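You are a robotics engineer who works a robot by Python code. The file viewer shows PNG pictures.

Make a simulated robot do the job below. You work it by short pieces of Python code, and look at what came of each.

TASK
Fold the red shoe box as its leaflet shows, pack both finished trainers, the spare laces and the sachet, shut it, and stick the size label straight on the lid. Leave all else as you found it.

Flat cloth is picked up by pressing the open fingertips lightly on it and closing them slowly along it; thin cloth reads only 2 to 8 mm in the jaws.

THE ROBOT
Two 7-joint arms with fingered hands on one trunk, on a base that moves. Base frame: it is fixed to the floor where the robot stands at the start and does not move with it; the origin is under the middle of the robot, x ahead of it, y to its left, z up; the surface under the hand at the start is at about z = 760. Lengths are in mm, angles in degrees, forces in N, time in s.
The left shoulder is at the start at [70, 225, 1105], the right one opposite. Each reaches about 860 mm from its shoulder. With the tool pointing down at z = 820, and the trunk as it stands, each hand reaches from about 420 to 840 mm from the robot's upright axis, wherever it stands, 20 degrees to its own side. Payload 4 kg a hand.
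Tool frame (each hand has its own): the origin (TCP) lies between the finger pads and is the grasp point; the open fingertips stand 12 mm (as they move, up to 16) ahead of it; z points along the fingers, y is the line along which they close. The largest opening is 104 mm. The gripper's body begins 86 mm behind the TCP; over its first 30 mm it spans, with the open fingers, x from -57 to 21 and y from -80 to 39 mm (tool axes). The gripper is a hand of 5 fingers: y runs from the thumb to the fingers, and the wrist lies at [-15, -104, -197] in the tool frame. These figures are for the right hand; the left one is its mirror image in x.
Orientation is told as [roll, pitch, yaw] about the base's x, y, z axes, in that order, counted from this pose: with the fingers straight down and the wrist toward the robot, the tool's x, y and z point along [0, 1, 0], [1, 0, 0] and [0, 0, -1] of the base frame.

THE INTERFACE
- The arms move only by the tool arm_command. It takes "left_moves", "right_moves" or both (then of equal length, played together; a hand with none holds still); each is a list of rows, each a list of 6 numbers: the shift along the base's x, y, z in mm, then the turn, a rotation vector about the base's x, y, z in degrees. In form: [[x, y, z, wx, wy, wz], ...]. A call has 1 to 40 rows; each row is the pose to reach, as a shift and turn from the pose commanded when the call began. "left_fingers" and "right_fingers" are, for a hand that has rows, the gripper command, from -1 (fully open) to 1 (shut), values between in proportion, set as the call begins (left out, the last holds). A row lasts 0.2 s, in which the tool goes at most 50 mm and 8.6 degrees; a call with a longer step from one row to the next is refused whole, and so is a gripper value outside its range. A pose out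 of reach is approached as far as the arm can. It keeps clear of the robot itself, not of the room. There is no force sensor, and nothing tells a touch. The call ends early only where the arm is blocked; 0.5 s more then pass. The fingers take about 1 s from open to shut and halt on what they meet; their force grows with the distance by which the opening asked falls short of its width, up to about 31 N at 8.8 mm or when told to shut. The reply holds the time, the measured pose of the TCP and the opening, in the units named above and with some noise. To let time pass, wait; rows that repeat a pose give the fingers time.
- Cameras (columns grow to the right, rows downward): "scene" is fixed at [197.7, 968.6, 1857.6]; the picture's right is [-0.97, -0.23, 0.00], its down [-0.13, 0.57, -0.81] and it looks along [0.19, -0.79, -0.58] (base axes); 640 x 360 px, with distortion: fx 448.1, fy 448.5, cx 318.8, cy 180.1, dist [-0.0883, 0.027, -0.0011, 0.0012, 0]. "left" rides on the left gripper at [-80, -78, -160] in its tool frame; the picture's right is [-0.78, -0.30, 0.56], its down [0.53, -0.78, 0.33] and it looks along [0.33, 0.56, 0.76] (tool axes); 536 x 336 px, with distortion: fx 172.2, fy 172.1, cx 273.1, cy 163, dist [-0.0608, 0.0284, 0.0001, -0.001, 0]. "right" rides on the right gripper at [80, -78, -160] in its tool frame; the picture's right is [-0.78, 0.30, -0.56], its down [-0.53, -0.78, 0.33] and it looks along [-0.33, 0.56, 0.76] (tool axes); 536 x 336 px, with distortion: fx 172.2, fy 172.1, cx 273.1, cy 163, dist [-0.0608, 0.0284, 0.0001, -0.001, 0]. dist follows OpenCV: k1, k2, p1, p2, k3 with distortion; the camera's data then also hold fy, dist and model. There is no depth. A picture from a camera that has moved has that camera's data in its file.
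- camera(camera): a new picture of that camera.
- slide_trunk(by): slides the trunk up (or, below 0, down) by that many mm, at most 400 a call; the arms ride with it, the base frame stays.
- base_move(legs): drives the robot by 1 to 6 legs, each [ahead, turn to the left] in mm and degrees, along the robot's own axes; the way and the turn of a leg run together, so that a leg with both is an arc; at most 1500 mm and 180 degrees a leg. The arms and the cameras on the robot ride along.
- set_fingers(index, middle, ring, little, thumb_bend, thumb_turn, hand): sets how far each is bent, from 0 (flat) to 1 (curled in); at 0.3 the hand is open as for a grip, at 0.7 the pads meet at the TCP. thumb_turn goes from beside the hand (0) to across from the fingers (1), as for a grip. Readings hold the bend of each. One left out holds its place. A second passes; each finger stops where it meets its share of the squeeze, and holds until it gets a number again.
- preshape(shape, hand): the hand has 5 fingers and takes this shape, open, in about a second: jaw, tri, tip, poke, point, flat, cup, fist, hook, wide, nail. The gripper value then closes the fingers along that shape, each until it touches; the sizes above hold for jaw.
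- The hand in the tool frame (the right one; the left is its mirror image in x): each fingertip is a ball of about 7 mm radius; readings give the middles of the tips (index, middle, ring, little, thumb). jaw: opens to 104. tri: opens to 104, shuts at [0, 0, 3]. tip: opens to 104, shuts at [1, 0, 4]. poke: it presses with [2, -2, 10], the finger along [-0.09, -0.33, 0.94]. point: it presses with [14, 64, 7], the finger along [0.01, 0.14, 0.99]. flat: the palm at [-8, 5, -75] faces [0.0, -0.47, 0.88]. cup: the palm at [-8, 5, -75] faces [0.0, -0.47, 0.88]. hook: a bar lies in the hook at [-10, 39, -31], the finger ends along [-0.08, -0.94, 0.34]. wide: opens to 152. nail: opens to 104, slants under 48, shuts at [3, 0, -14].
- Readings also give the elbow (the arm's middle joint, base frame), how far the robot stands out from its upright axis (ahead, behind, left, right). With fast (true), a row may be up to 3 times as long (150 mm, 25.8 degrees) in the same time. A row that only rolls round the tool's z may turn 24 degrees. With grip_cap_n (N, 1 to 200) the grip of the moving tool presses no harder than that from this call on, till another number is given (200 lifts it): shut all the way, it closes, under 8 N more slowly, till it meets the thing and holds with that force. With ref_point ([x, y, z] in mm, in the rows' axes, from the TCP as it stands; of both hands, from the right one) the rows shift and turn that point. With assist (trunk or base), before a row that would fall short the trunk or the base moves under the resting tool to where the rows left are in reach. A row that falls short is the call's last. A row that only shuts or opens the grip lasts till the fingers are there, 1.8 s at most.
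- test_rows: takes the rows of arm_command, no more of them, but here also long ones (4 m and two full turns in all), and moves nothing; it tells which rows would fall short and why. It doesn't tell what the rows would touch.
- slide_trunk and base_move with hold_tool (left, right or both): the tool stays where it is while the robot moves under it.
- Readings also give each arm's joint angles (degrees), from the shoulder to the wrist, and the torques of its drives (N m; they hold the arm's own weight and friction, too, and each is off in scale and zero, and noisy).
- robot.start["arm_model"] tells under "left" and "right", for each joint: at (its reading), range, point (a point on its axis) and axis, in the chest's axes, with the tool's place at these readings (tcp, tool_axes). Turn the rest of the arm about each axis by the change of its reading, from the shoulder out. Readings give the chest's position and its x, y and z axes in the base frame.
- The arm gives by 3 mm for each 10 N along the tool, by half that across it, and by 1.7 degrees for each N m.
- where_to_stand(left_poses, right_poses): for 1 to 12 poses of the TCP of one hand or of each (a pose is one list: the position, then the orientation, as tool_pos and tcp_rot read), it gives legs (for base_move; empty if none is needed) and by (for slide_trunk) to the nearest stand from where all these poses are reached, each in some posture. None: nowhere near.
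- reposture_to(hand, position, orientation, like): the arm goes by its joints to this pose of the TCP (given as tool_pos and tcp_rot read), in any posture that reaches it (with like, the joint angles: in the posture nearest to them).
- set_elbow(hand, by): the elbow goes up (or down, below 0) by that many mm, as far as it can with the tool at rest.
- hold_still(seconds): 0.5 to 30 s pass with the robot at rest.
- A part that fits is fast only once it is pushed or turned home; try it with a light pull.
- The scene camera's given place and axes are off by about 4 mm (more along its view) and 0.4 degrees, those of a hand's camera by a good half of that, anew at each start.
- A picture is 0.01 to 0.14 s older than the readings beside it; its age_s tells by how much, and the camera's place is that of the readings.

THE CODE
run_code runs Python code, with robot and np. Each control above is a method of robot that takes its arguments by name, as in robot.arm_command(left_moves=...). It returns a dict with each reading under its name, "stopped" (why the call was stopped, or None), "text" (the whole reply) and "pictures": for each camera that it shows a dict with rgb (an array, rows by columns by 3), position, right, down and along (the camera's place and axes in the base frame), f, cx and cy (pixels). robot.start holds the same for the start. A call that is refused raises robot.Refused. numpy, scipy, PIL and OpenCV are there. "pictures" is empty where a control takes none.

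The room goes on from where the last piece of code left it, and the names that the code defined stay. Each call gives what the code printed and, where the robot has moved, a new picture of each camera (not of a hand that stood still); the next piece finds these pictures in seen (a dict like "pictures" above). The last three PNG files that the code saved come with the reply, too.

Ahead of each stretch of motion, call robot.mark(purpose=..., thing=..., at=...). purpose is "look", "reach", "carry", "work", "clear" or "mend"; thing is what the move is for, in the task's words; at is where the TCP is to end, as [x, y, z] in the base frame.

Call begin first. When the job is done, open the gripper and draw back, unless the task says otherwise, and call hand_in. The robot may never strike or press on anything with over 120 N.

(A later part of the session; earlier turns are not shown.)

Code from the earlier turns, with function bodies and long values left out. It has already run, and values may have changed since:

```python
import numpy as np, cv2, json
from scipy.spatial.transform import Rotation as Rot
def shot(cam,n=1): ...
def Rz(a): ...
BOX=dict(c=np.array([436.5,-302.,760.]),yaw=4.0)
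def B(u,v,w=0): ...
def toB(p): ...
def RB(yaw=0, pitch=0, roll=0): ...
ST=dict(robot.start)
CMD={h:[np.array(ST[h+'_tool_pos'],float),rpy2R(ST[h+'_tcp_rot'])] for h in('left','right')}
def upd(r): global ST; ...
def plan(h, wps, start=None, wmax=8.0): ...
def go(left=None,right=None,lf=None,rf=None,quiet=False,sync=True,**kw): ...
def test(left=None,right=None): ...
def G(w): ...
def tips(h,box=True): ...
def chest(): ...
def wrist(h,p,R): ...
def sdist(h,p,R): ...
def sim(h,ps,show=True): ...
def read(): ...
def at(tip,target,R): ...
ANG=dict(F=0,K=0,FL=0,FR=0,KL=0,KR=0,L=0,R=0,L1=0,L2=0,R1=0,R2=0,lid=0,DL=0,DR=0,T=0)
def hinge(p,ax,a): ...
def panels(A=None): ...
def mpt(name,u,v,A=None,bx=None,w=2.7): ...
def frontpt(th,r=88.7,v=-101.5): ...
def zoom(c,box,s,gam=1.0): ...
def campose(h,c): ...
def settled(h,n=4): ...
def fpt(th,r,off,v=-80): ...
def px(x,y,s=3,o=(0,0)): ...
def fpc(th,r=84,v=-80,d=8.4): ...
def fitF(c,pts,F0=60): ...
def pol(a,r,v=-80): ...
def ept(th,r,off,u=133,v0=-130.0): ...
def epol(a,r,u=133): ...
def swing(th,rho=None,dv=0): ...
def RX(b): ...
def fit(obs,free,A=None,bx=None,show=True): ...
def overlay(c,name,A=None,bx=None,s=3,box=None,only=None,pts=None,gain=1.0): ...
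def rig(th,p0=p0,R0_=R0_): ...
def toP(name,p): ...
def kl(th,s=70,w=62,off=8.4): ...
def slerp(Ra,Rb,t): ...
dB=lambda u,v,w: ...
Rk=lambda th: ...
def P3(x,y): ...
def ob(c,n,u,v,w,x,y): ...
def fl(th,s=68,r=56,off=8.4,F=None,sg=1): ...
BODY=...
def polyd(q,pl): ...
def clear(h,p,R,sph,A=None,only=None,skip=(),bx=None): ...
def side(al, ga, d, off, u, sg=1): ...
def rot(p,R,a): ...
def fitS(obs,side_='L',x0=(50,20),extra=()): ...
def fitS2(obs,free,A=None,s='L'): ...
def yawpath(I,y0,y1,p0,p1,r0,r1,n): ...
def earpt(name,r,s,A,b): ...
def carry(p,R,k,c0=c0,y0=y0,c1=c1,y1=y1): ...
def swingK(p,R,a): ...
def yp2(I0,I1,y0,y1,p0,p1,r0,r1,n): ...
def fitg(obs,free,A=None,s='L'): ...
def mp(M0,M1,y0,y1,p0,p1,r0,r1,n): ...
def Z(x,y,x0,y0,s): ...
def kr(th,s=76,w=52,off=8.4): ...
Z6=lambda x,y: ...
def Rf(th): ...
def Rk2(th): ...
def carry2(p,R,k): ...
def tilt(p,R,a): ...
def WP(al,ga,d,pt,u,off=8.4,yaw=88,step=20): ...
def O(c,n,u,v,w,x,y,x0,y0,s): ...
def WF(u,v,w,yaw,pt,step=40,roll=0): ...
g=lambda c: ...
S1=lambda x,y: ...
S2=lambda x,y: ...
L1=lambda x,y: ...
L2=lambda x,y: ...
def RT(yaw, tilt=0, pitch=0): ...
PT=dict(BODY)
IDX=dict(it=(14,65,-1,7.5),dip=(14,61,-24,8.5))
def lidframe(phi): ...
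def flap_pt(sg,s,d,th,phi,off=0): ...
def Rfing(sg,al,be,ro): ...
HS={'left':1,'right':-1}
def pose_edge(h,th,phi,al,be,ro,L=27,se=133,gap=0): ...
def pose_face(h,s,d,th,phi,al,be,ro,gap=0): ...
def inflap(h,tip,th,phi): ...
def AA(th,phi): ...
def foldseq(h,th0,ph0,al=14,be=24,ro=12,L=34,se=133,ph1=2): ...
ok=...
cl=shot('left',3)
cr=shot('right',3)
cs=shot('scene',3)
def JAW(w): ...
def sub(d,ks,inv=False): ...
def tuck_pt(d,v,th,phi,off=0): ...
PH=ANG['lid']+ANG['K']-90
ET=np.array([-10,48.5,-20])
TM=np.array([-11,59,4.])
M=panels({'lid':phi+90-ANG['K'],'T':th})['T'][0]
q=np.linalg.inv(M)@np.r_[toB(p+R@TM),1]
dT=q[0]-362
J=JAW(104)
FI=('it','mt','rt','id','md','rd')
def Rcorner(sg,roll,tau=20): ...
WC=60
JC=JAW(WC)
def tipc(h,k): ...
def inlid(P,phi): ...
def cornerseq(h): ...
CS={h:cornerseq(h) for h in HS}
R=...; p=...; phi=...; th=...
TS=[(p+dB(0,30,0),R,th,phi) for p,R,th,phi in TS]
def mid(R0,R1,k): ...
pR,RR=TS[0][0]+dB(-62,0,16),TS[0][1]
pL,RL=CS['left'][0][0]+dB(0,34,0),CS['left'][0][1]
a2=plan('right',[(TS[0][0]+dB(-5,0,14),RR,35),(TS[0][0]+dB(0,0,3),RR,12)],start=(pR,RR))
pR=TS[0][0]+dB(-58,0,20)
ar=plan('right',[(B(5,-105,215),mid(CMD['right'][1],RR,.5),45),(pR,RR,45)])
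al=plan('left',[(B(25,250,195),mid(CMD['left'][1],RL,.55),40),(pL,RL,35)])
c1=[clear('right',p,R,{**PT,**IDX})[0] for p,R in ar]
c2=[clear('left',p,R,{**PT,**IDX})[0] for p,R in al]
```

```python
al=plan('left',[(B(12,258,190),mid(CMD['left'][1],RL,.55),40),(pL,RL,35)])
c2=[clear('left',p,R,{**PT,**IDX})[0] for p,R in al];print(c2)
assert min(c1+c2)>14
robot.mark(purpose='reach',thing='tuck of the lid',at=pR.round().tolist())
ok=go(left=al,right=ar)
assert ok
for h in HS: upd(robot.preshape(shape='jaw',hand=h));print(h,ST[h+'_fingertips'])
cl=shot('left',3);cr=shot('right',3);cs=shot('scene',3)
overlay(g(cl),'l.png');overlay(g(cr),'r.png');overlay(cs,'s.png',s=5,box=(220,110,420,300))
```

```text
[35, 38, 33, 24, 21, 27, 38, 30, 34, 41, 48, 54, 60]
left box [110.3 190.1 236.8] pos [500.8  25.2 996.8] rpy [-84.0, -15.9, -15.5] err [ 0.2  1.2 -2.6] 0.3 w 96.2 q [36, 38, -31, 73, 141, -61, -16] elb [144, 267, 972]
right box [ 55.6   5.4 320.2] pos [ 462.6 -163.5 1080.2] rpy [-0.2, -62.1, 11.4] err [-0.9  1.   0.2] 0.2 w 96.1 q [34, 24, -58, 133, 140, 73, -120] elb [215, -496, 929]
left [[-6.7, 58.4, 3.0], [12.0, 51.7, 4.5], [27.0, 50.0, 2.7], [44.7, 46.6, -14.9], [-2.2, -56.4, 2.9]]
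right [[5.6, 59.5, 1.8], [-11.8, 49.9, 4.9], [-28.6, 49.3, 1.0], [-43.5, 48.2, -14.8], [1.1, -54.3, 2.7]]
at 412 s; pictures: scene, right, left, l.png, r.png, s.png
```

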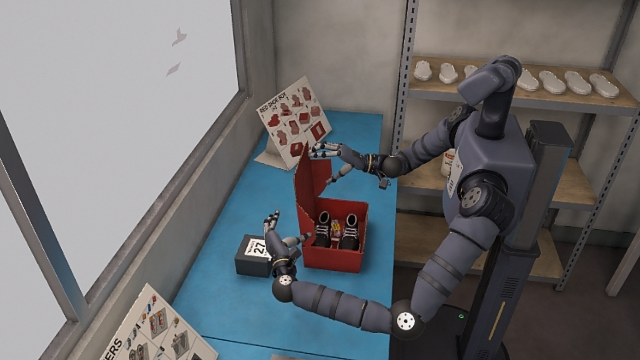

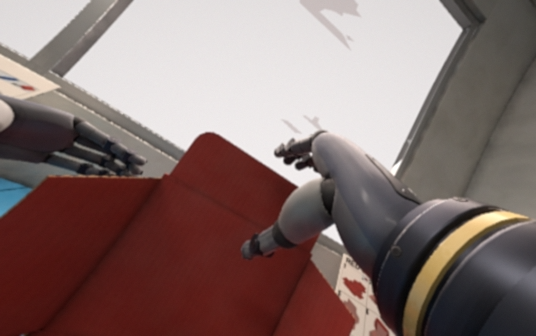

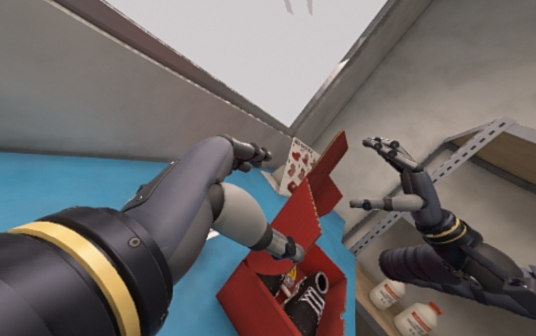

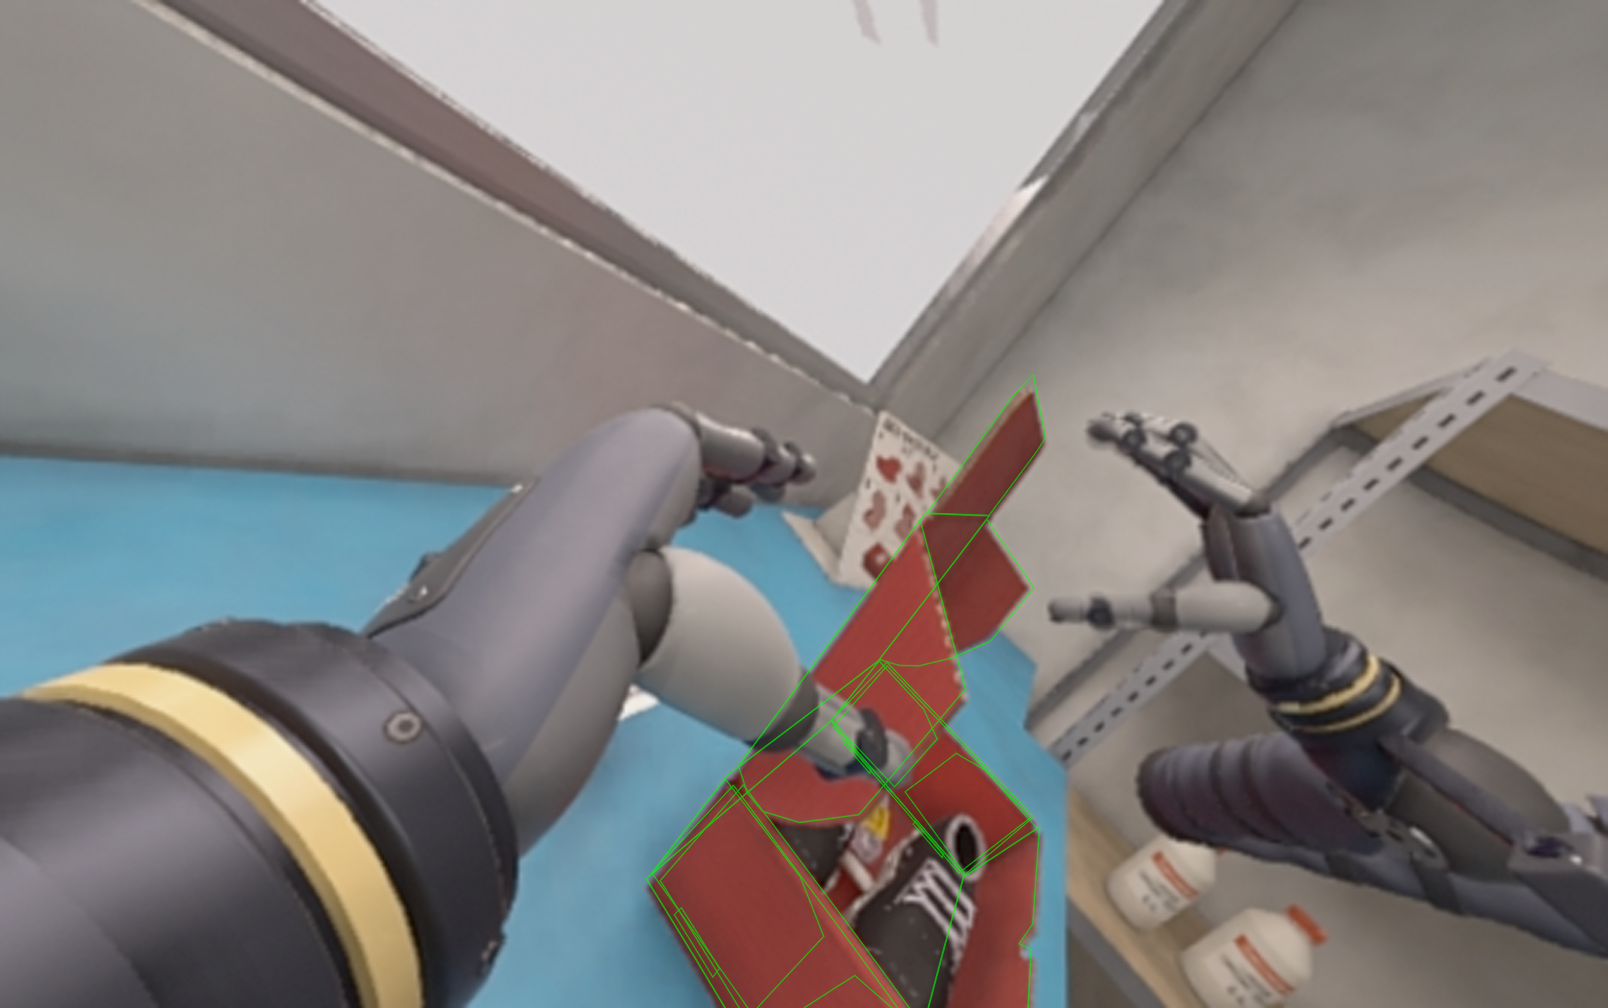

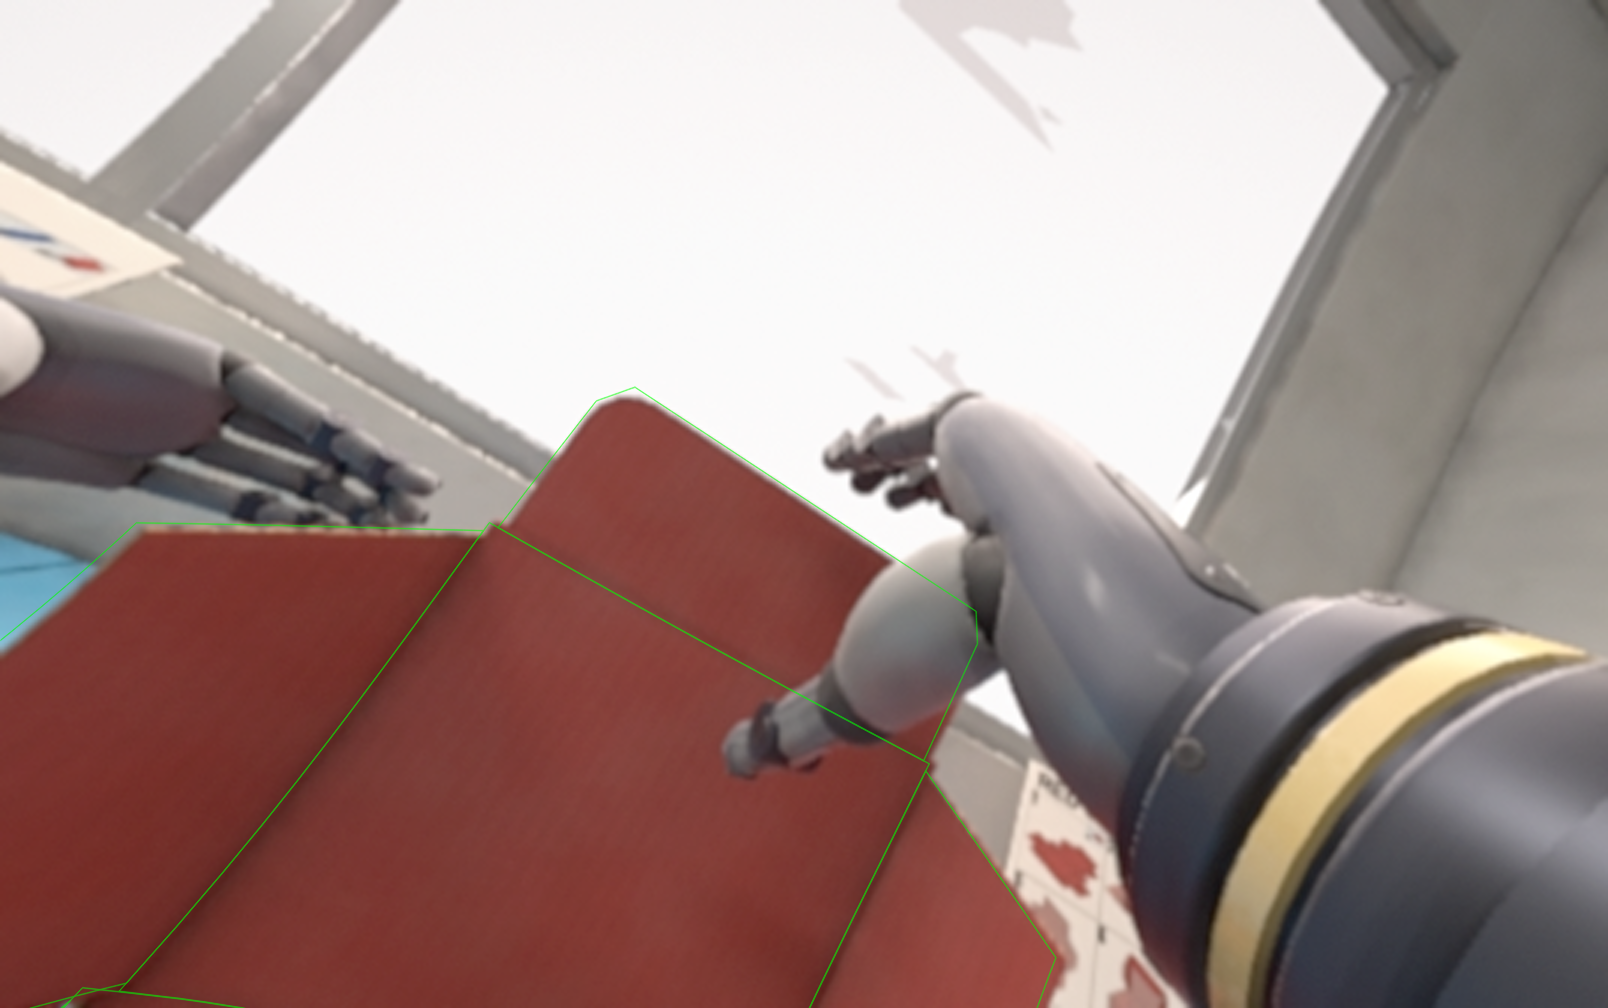

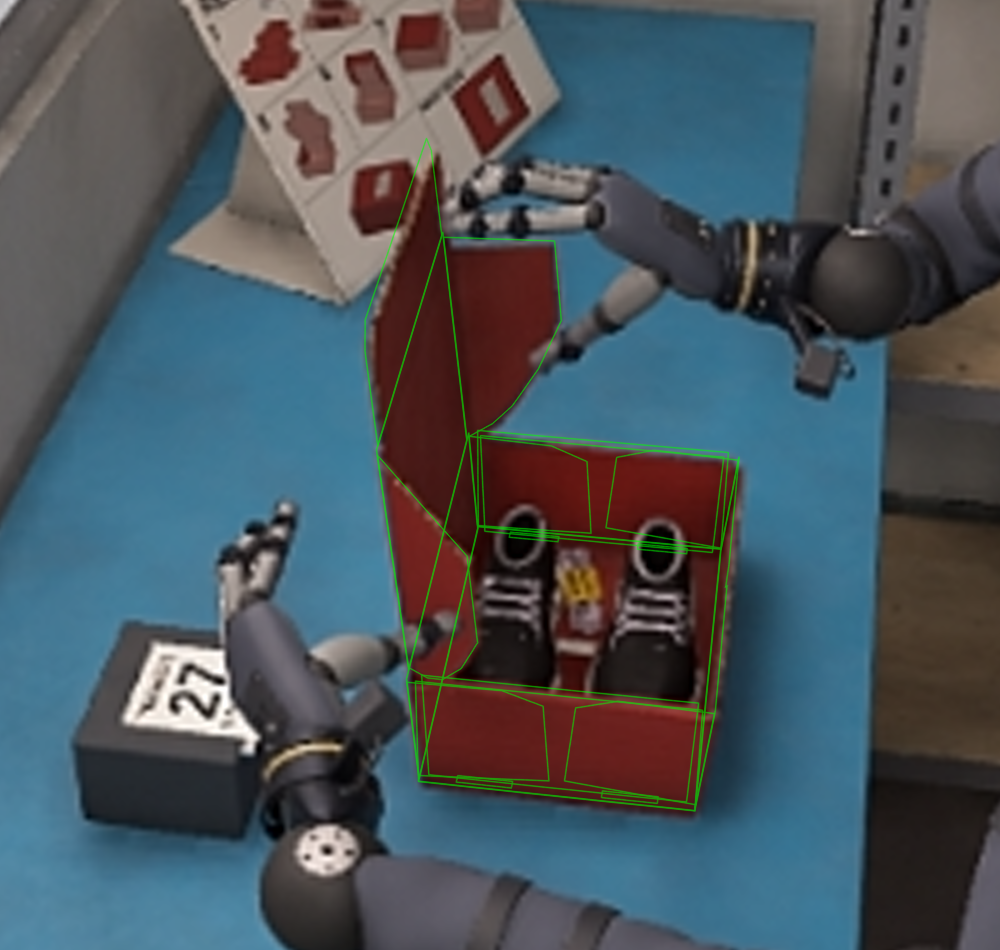

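```python
TS=[]
for th,phi in[(0,PH),(9,PH+1.5),(20,PH+3),(32,PH+3),(44,PH+3),(56,PH+3),(66,PH+3)]:
    R=RB(6,62,0);TS.append((at(ET,B(*tuck_pt(79.5,-5,th,phi)),R),R,th,phi))
for th,pt in[(78,58),(90,54),(100,50)]:
    R=RB(6,pt,0);TS.append((at(TM,B(*tuck_pt(55,-3,th,phi,8.6)),R),R,th,phi))
a2=plan('right',[(TS[0][0]+dB(-6,0,19),RR,28),(TS[0][0]+dB(0,0,7),RR,14)])
print([clear('right',p,R,JAW(104)) for p,R in a2])
robot.mark(purpose='reach',thing='tuck of the lid',at=TS[0][0].round().tolist())
ok=go(right=a2+[TS[0][:2]],rf=-1)
print(ST['right_fingertips'])
robot.mark(purpose='work',thing='tuck of the lid',at=TS[-1][0].round().tolist())
ok=go(right=[s[:2] for s in TS[1:5]])
cl=shot('left',3);cr=shot('right',3);cs=shot('scene',3)
A={'lid':TS[4][3]+90-ANG['K'],'T':TS[4][2]}
overlay(g(cl),'l.png',A,s=5,box=(200,80,480,320));overlay(g(cr),'r.png',A);overlay(cs,'s.png',A,s=5,box=(220,110,420,300))
```

```text
[(8, 'mt', 'T'), (12, 'md', 'T'), (1, 'id', 'T')]
right box [112.9   5.9 300.4] pos [ 519.6 -158.  1060.4] rpy [0.0, -62.3, 11.5] err [-1.4  1.5  2.9] 0.5 w 97.0 q [36, 24, -56, 121, 140, 64, -114] elb [225, -492, 939]
[[5.8, 61.3, 0.8], [-11.4, 58.8, 4.1], [-27.6, 58.1, -0.3], [-43.0, 57.4, -19.1], [-0.4, -59.3, 1.2]]
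right box [ 38.5   4.6 289.1] pos [ 445.6 -165.8 1049.1] rpy [0.2, -63.7, 11.2] err [-6.4  0.2 11.2] 1.7 w 96.9 q [27, 26, -60, 132, 130, 69, -115] elb [185, -504, 915]
at 417 s; pictures: scene, right, l.png, r.png, s.png
```

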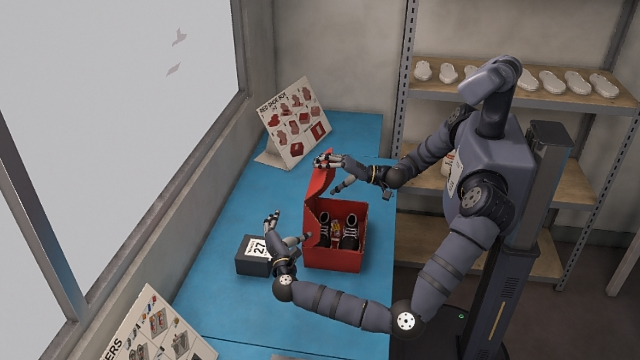

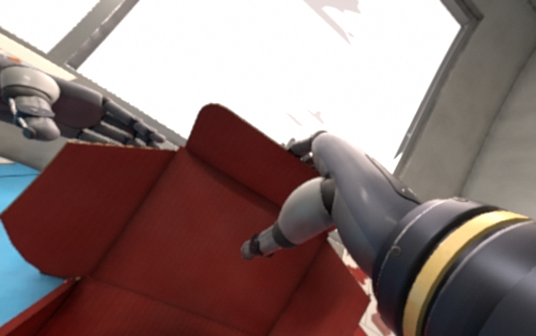

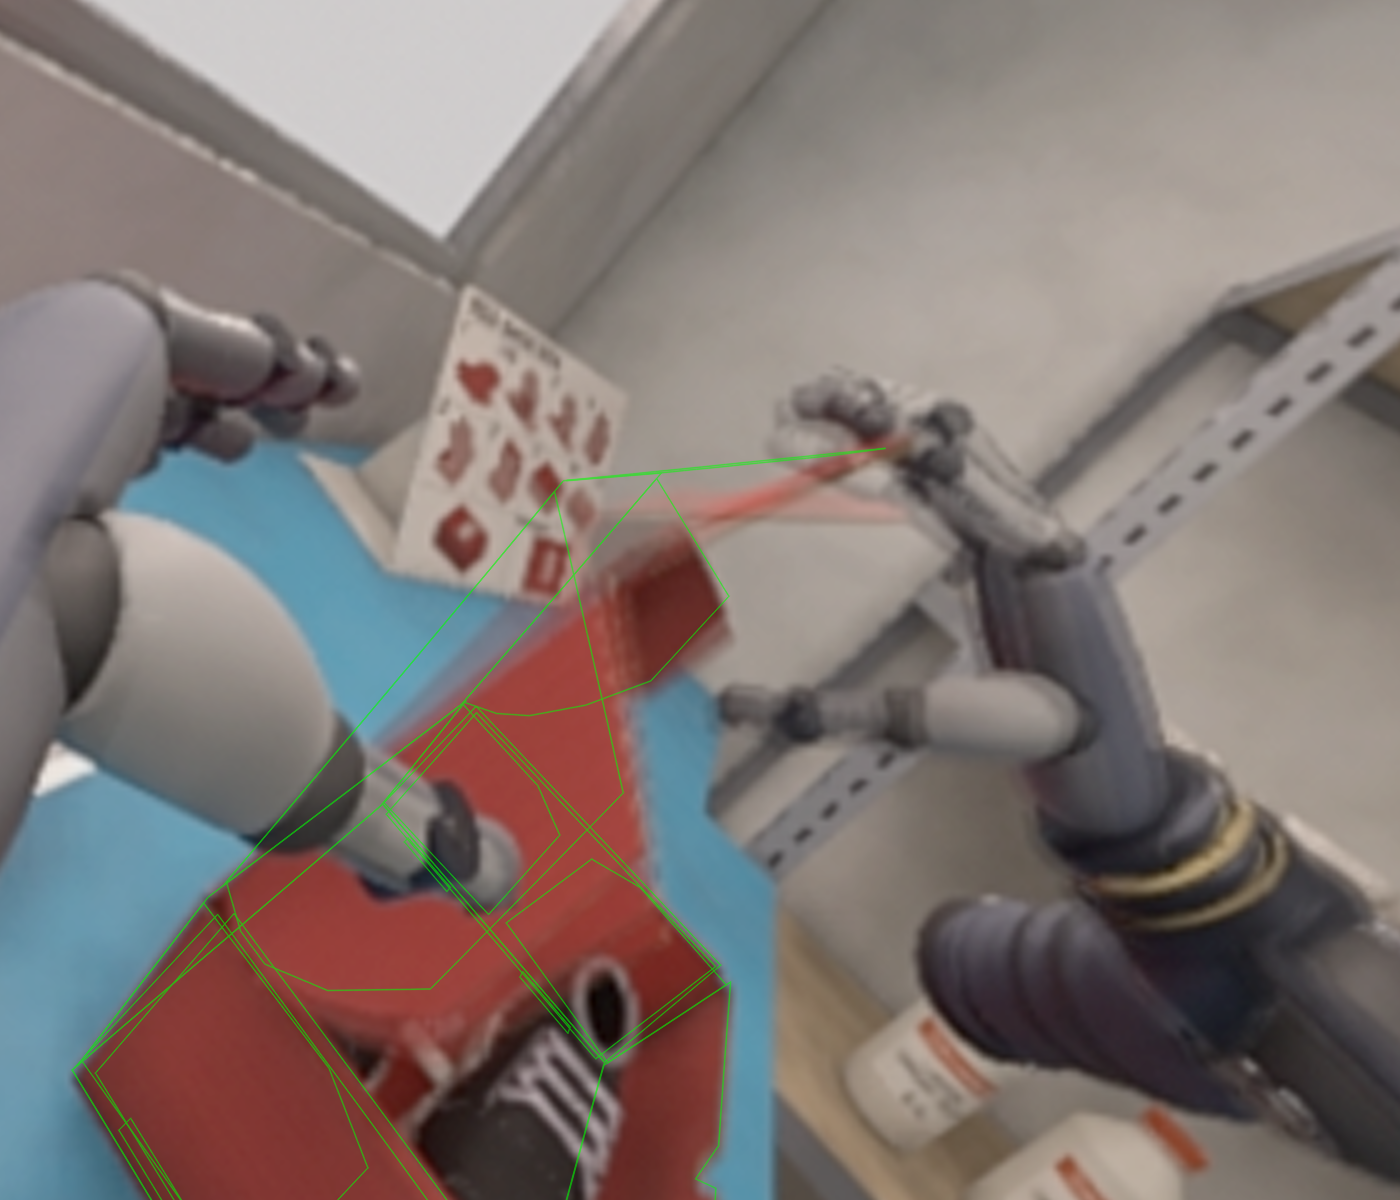

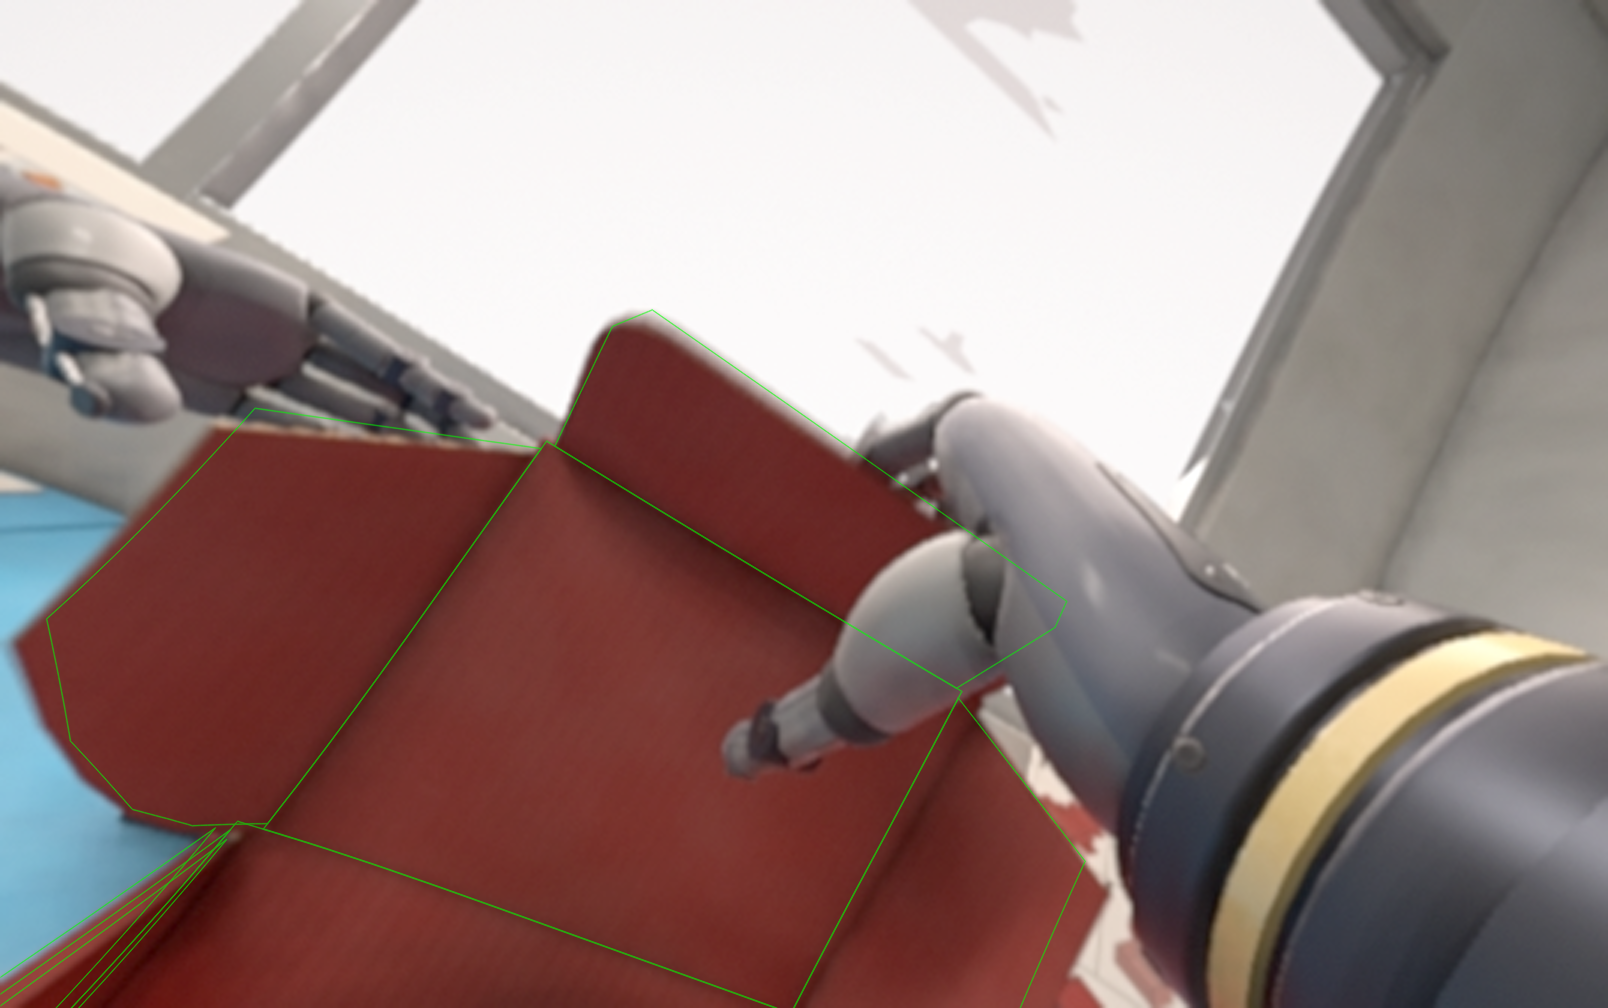

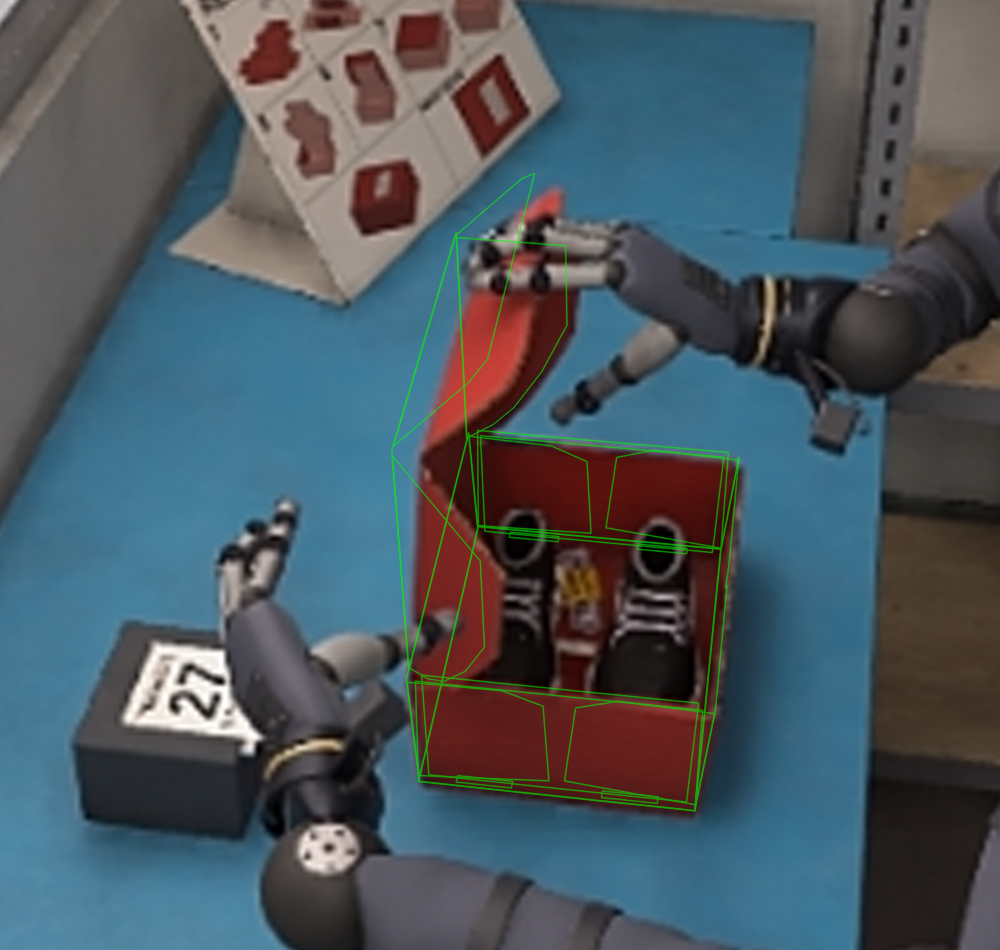

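```python
cl=shot('left',3);cr=shot('right',3);cs=shot('scene',3)
Rcam=np.c_[cr['right'],cr['down'],cr['along']];p,R=CMD['right']
print('camera',cr['position'],'commanded',p+R@[80,-78,-160])
A={'lid':5+90-ANG['K'],'T':45}
overlay(g(cl),'l.png',A,s=5,box=(200,80,480,320));overlay(g(cr),'r.png',A);overlay(cs,'s.png',A,s=5,box=(220,110,420,300))
```

```text
camera [ 259.5 -121.8 1045.4] commanded [ 262.0633258  -121.03260511 1044.12160773]
at 421 s; pictures: l.png, r.png, s.png
```

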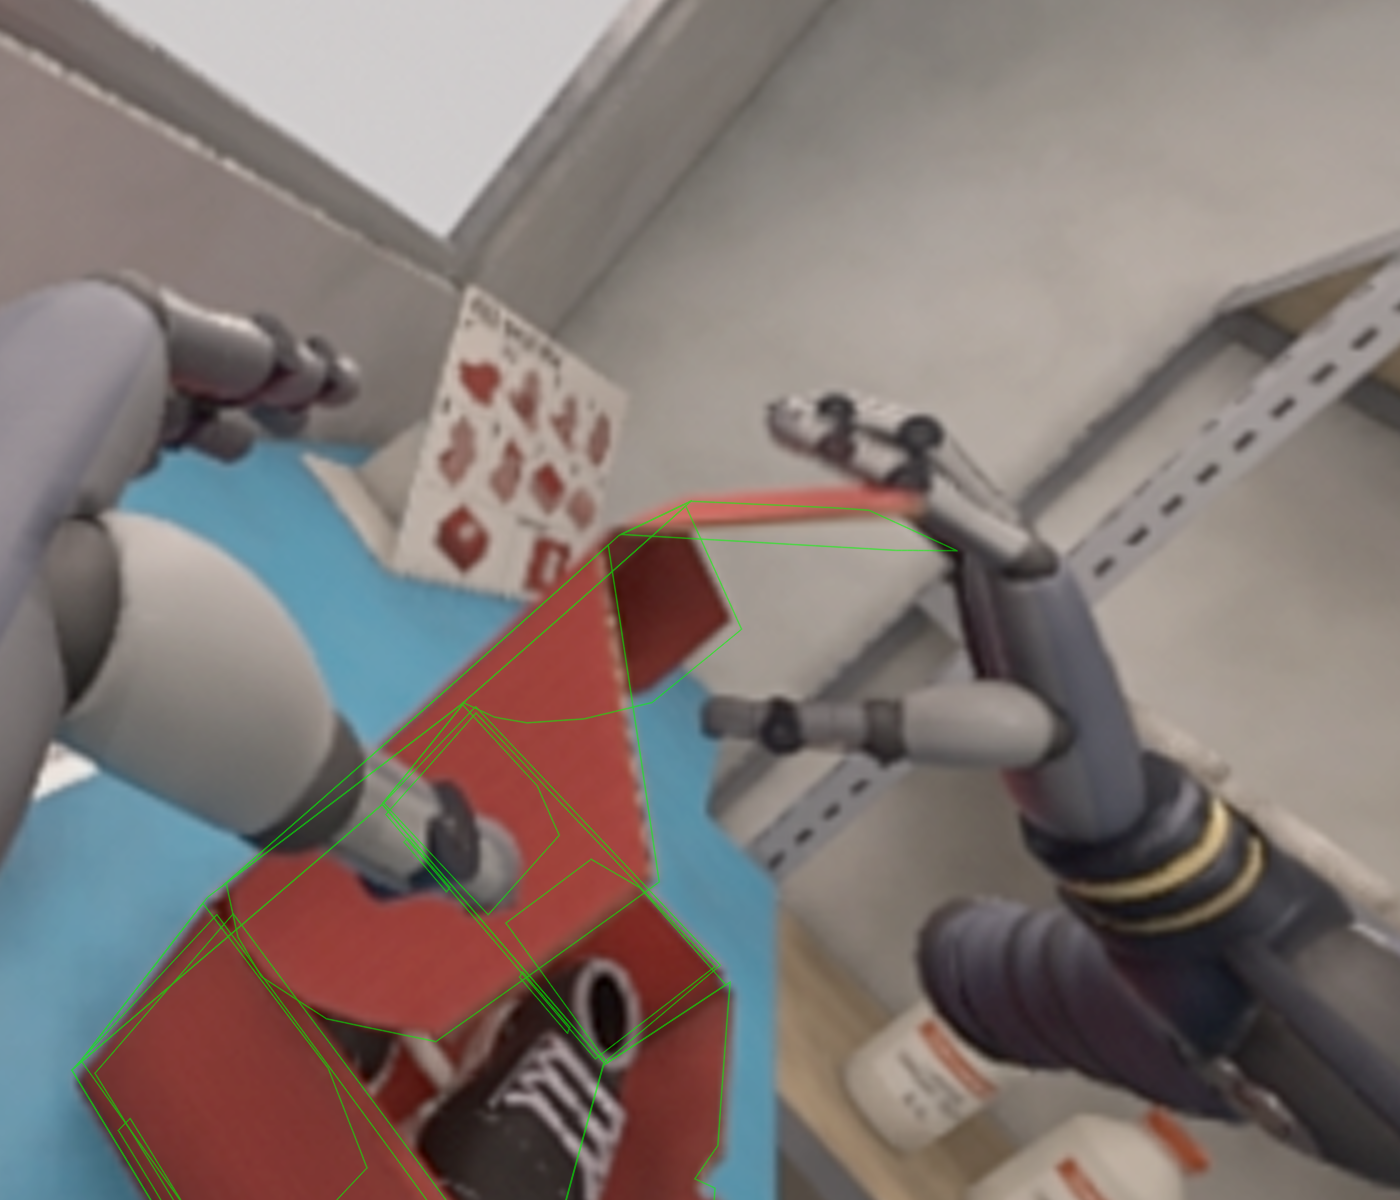

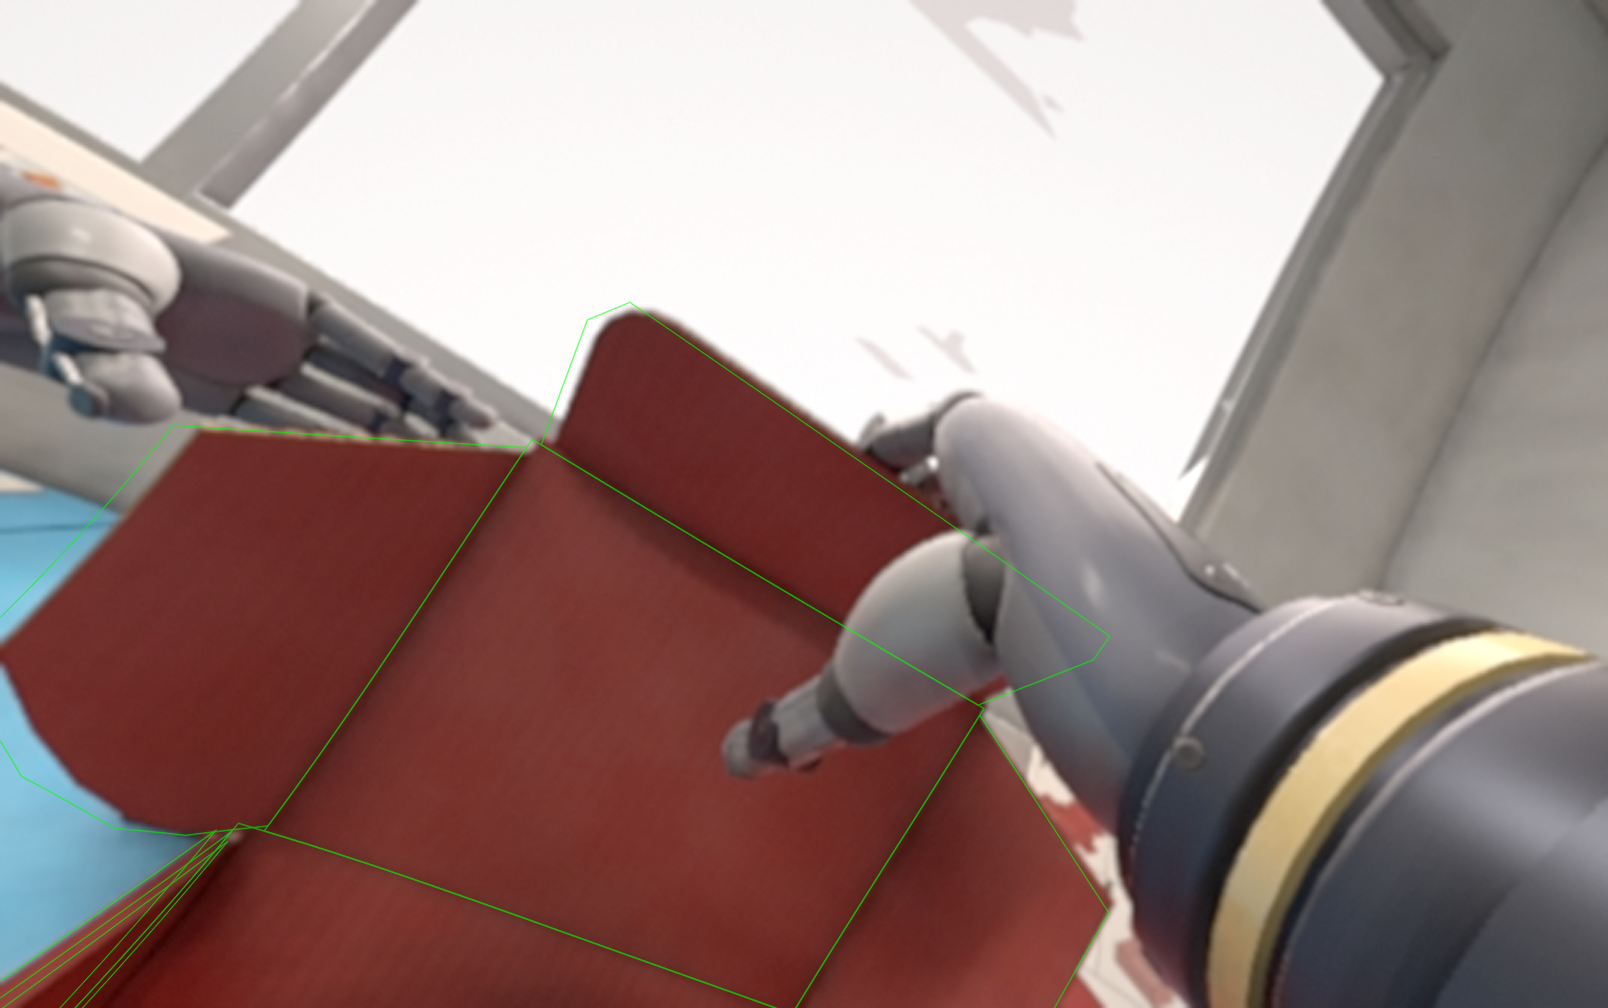

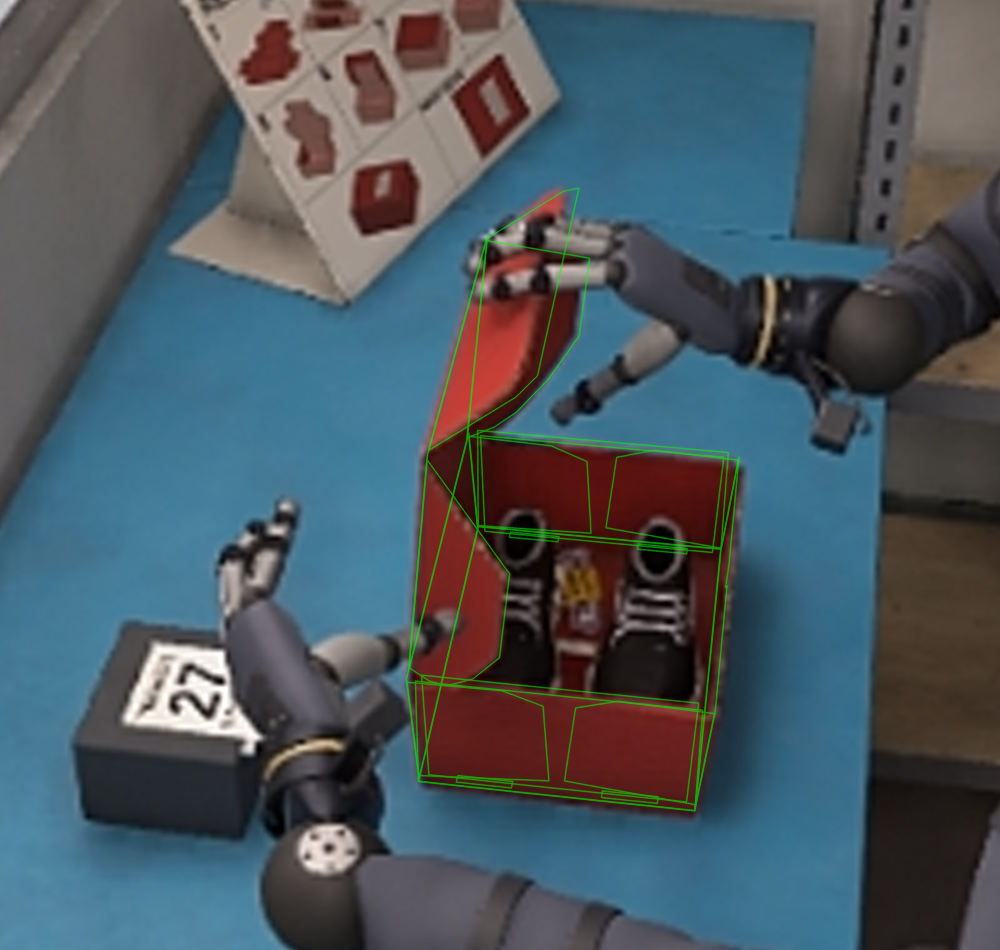

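```python
p,R=CMD['right'];E2=R.T@(B(*tuck_pt(79.5,-5,38,4))-p);print(E2.round(1))
TS2=[]
for th,phi in[(48,3),(58,2),(68,1)]:
    R=RB(6,62,0);TS2.append((at(E2,B(*tuck_pt(79.5,-5,th,phi)),R),R,th,phi))
    p=TS2[-1][0];M=panels({'lid':phi+90-ANG['K'],'T':th})['T'][0];q=np.linalg.inv(M)@np.r_[toB(p+R@TM),1];print('tip in tuck',q[0]-362,q[1],1.4-q[2])
dT=q[0]-362
for th,pt in[(79,59),(90,55),(101,51)]:
    R=RB(6,pt,0);TS2.append((at(TM,B(*tuck_pt(dT+2,q[1],th,1,8.6)),R),R,th,1))
for p,R,th,phi in TS2:
    A={'lid':phi+90-ANG['K'],'T':th};print(th,toB(p).round(),clear('right',p,R,sub(J,FI),A),clear('right',p,R,sub(J,FI,True),A),round(sdist('right',p,R)))
print(toB(CMD['right'][0]))
test(right=[s[:2] for s in TS2]);
```

```text
[ -8.1  39.7 -36. ]
tip in tuck 43.838038600632615 -3.264218194148553 26.64588710389861
tip in tuck 40.10876142847019 -3.264218194148541 20.739072163539582
tip in tuck 37.34942728196438 -3.264218194148562 14.321592437479717
48 [ 39.   4. 269.] (10, 'id', 'T') (1, 'mp', 'T') 306
58 [ 35.   4. 259.] (8, 'id', 'T') (1, 'ip', 'T') 309
68 [ 33.   4. 248.] (5, 'id', 'T') (2, 'mp', 'T') 313
79 [ 23.   4. 238.] (0, 'it', 'T') (7, 'mp', 'T') 305
90 [ 18.   4. 233.] (0, 'mt', 'T') (12, 'lt', 'T') 297
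101 [ 14.   3. 228.] (0, 'mt', 'T') (16, 'lt', 'T') 290
[ 44.869951     4.41103472 277.87606992]
every row is in reach
right fingertips at the last pose, as now bent (base frame): [[452.0, -157.0, 1023.0], [461.0, -173.0, 1031.0], [461.0, -190.0, 1034.0], [449.0, -208.0, 1045.0], [384.0, -177.0, 941.0]]
at 424 s; pictures: scene
```

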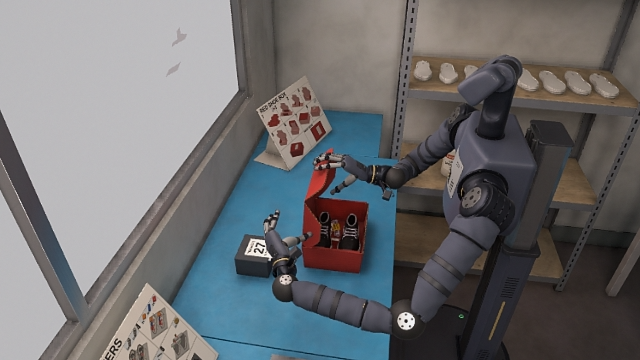

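```python
robot.mark(purpose='work',thing='tuck of the lid',at=TS2[-1][0].round().tolist())
ok=go(right=[s[:2] for s in TS2])
cl=shot('left',2);cr=shot('right',2);cs=shot('scene',2)
A={'lid':1+90-ANG['K'],'T':101}
overlay(g(cl),'l.png',A,s=5,box=(200,80,480,320));overlay(g(cr),'r.png',A);overlay(cs,'s.png',A,s=5,box=(220,110,420,300))
```

```text
right box [  9.9   3.  231.3] pos [ 417.3 -170.   991.3] rpy [0.3, -52.0, 11.1] err [-3.8 -0.5  3.2] 1.1 w 94.8 q [23, 26, -62, 135, 136, 74, -119] elb [162, -506, 902]
at 427 s; pictures: scene, right, l.png, r.png, s.png
```

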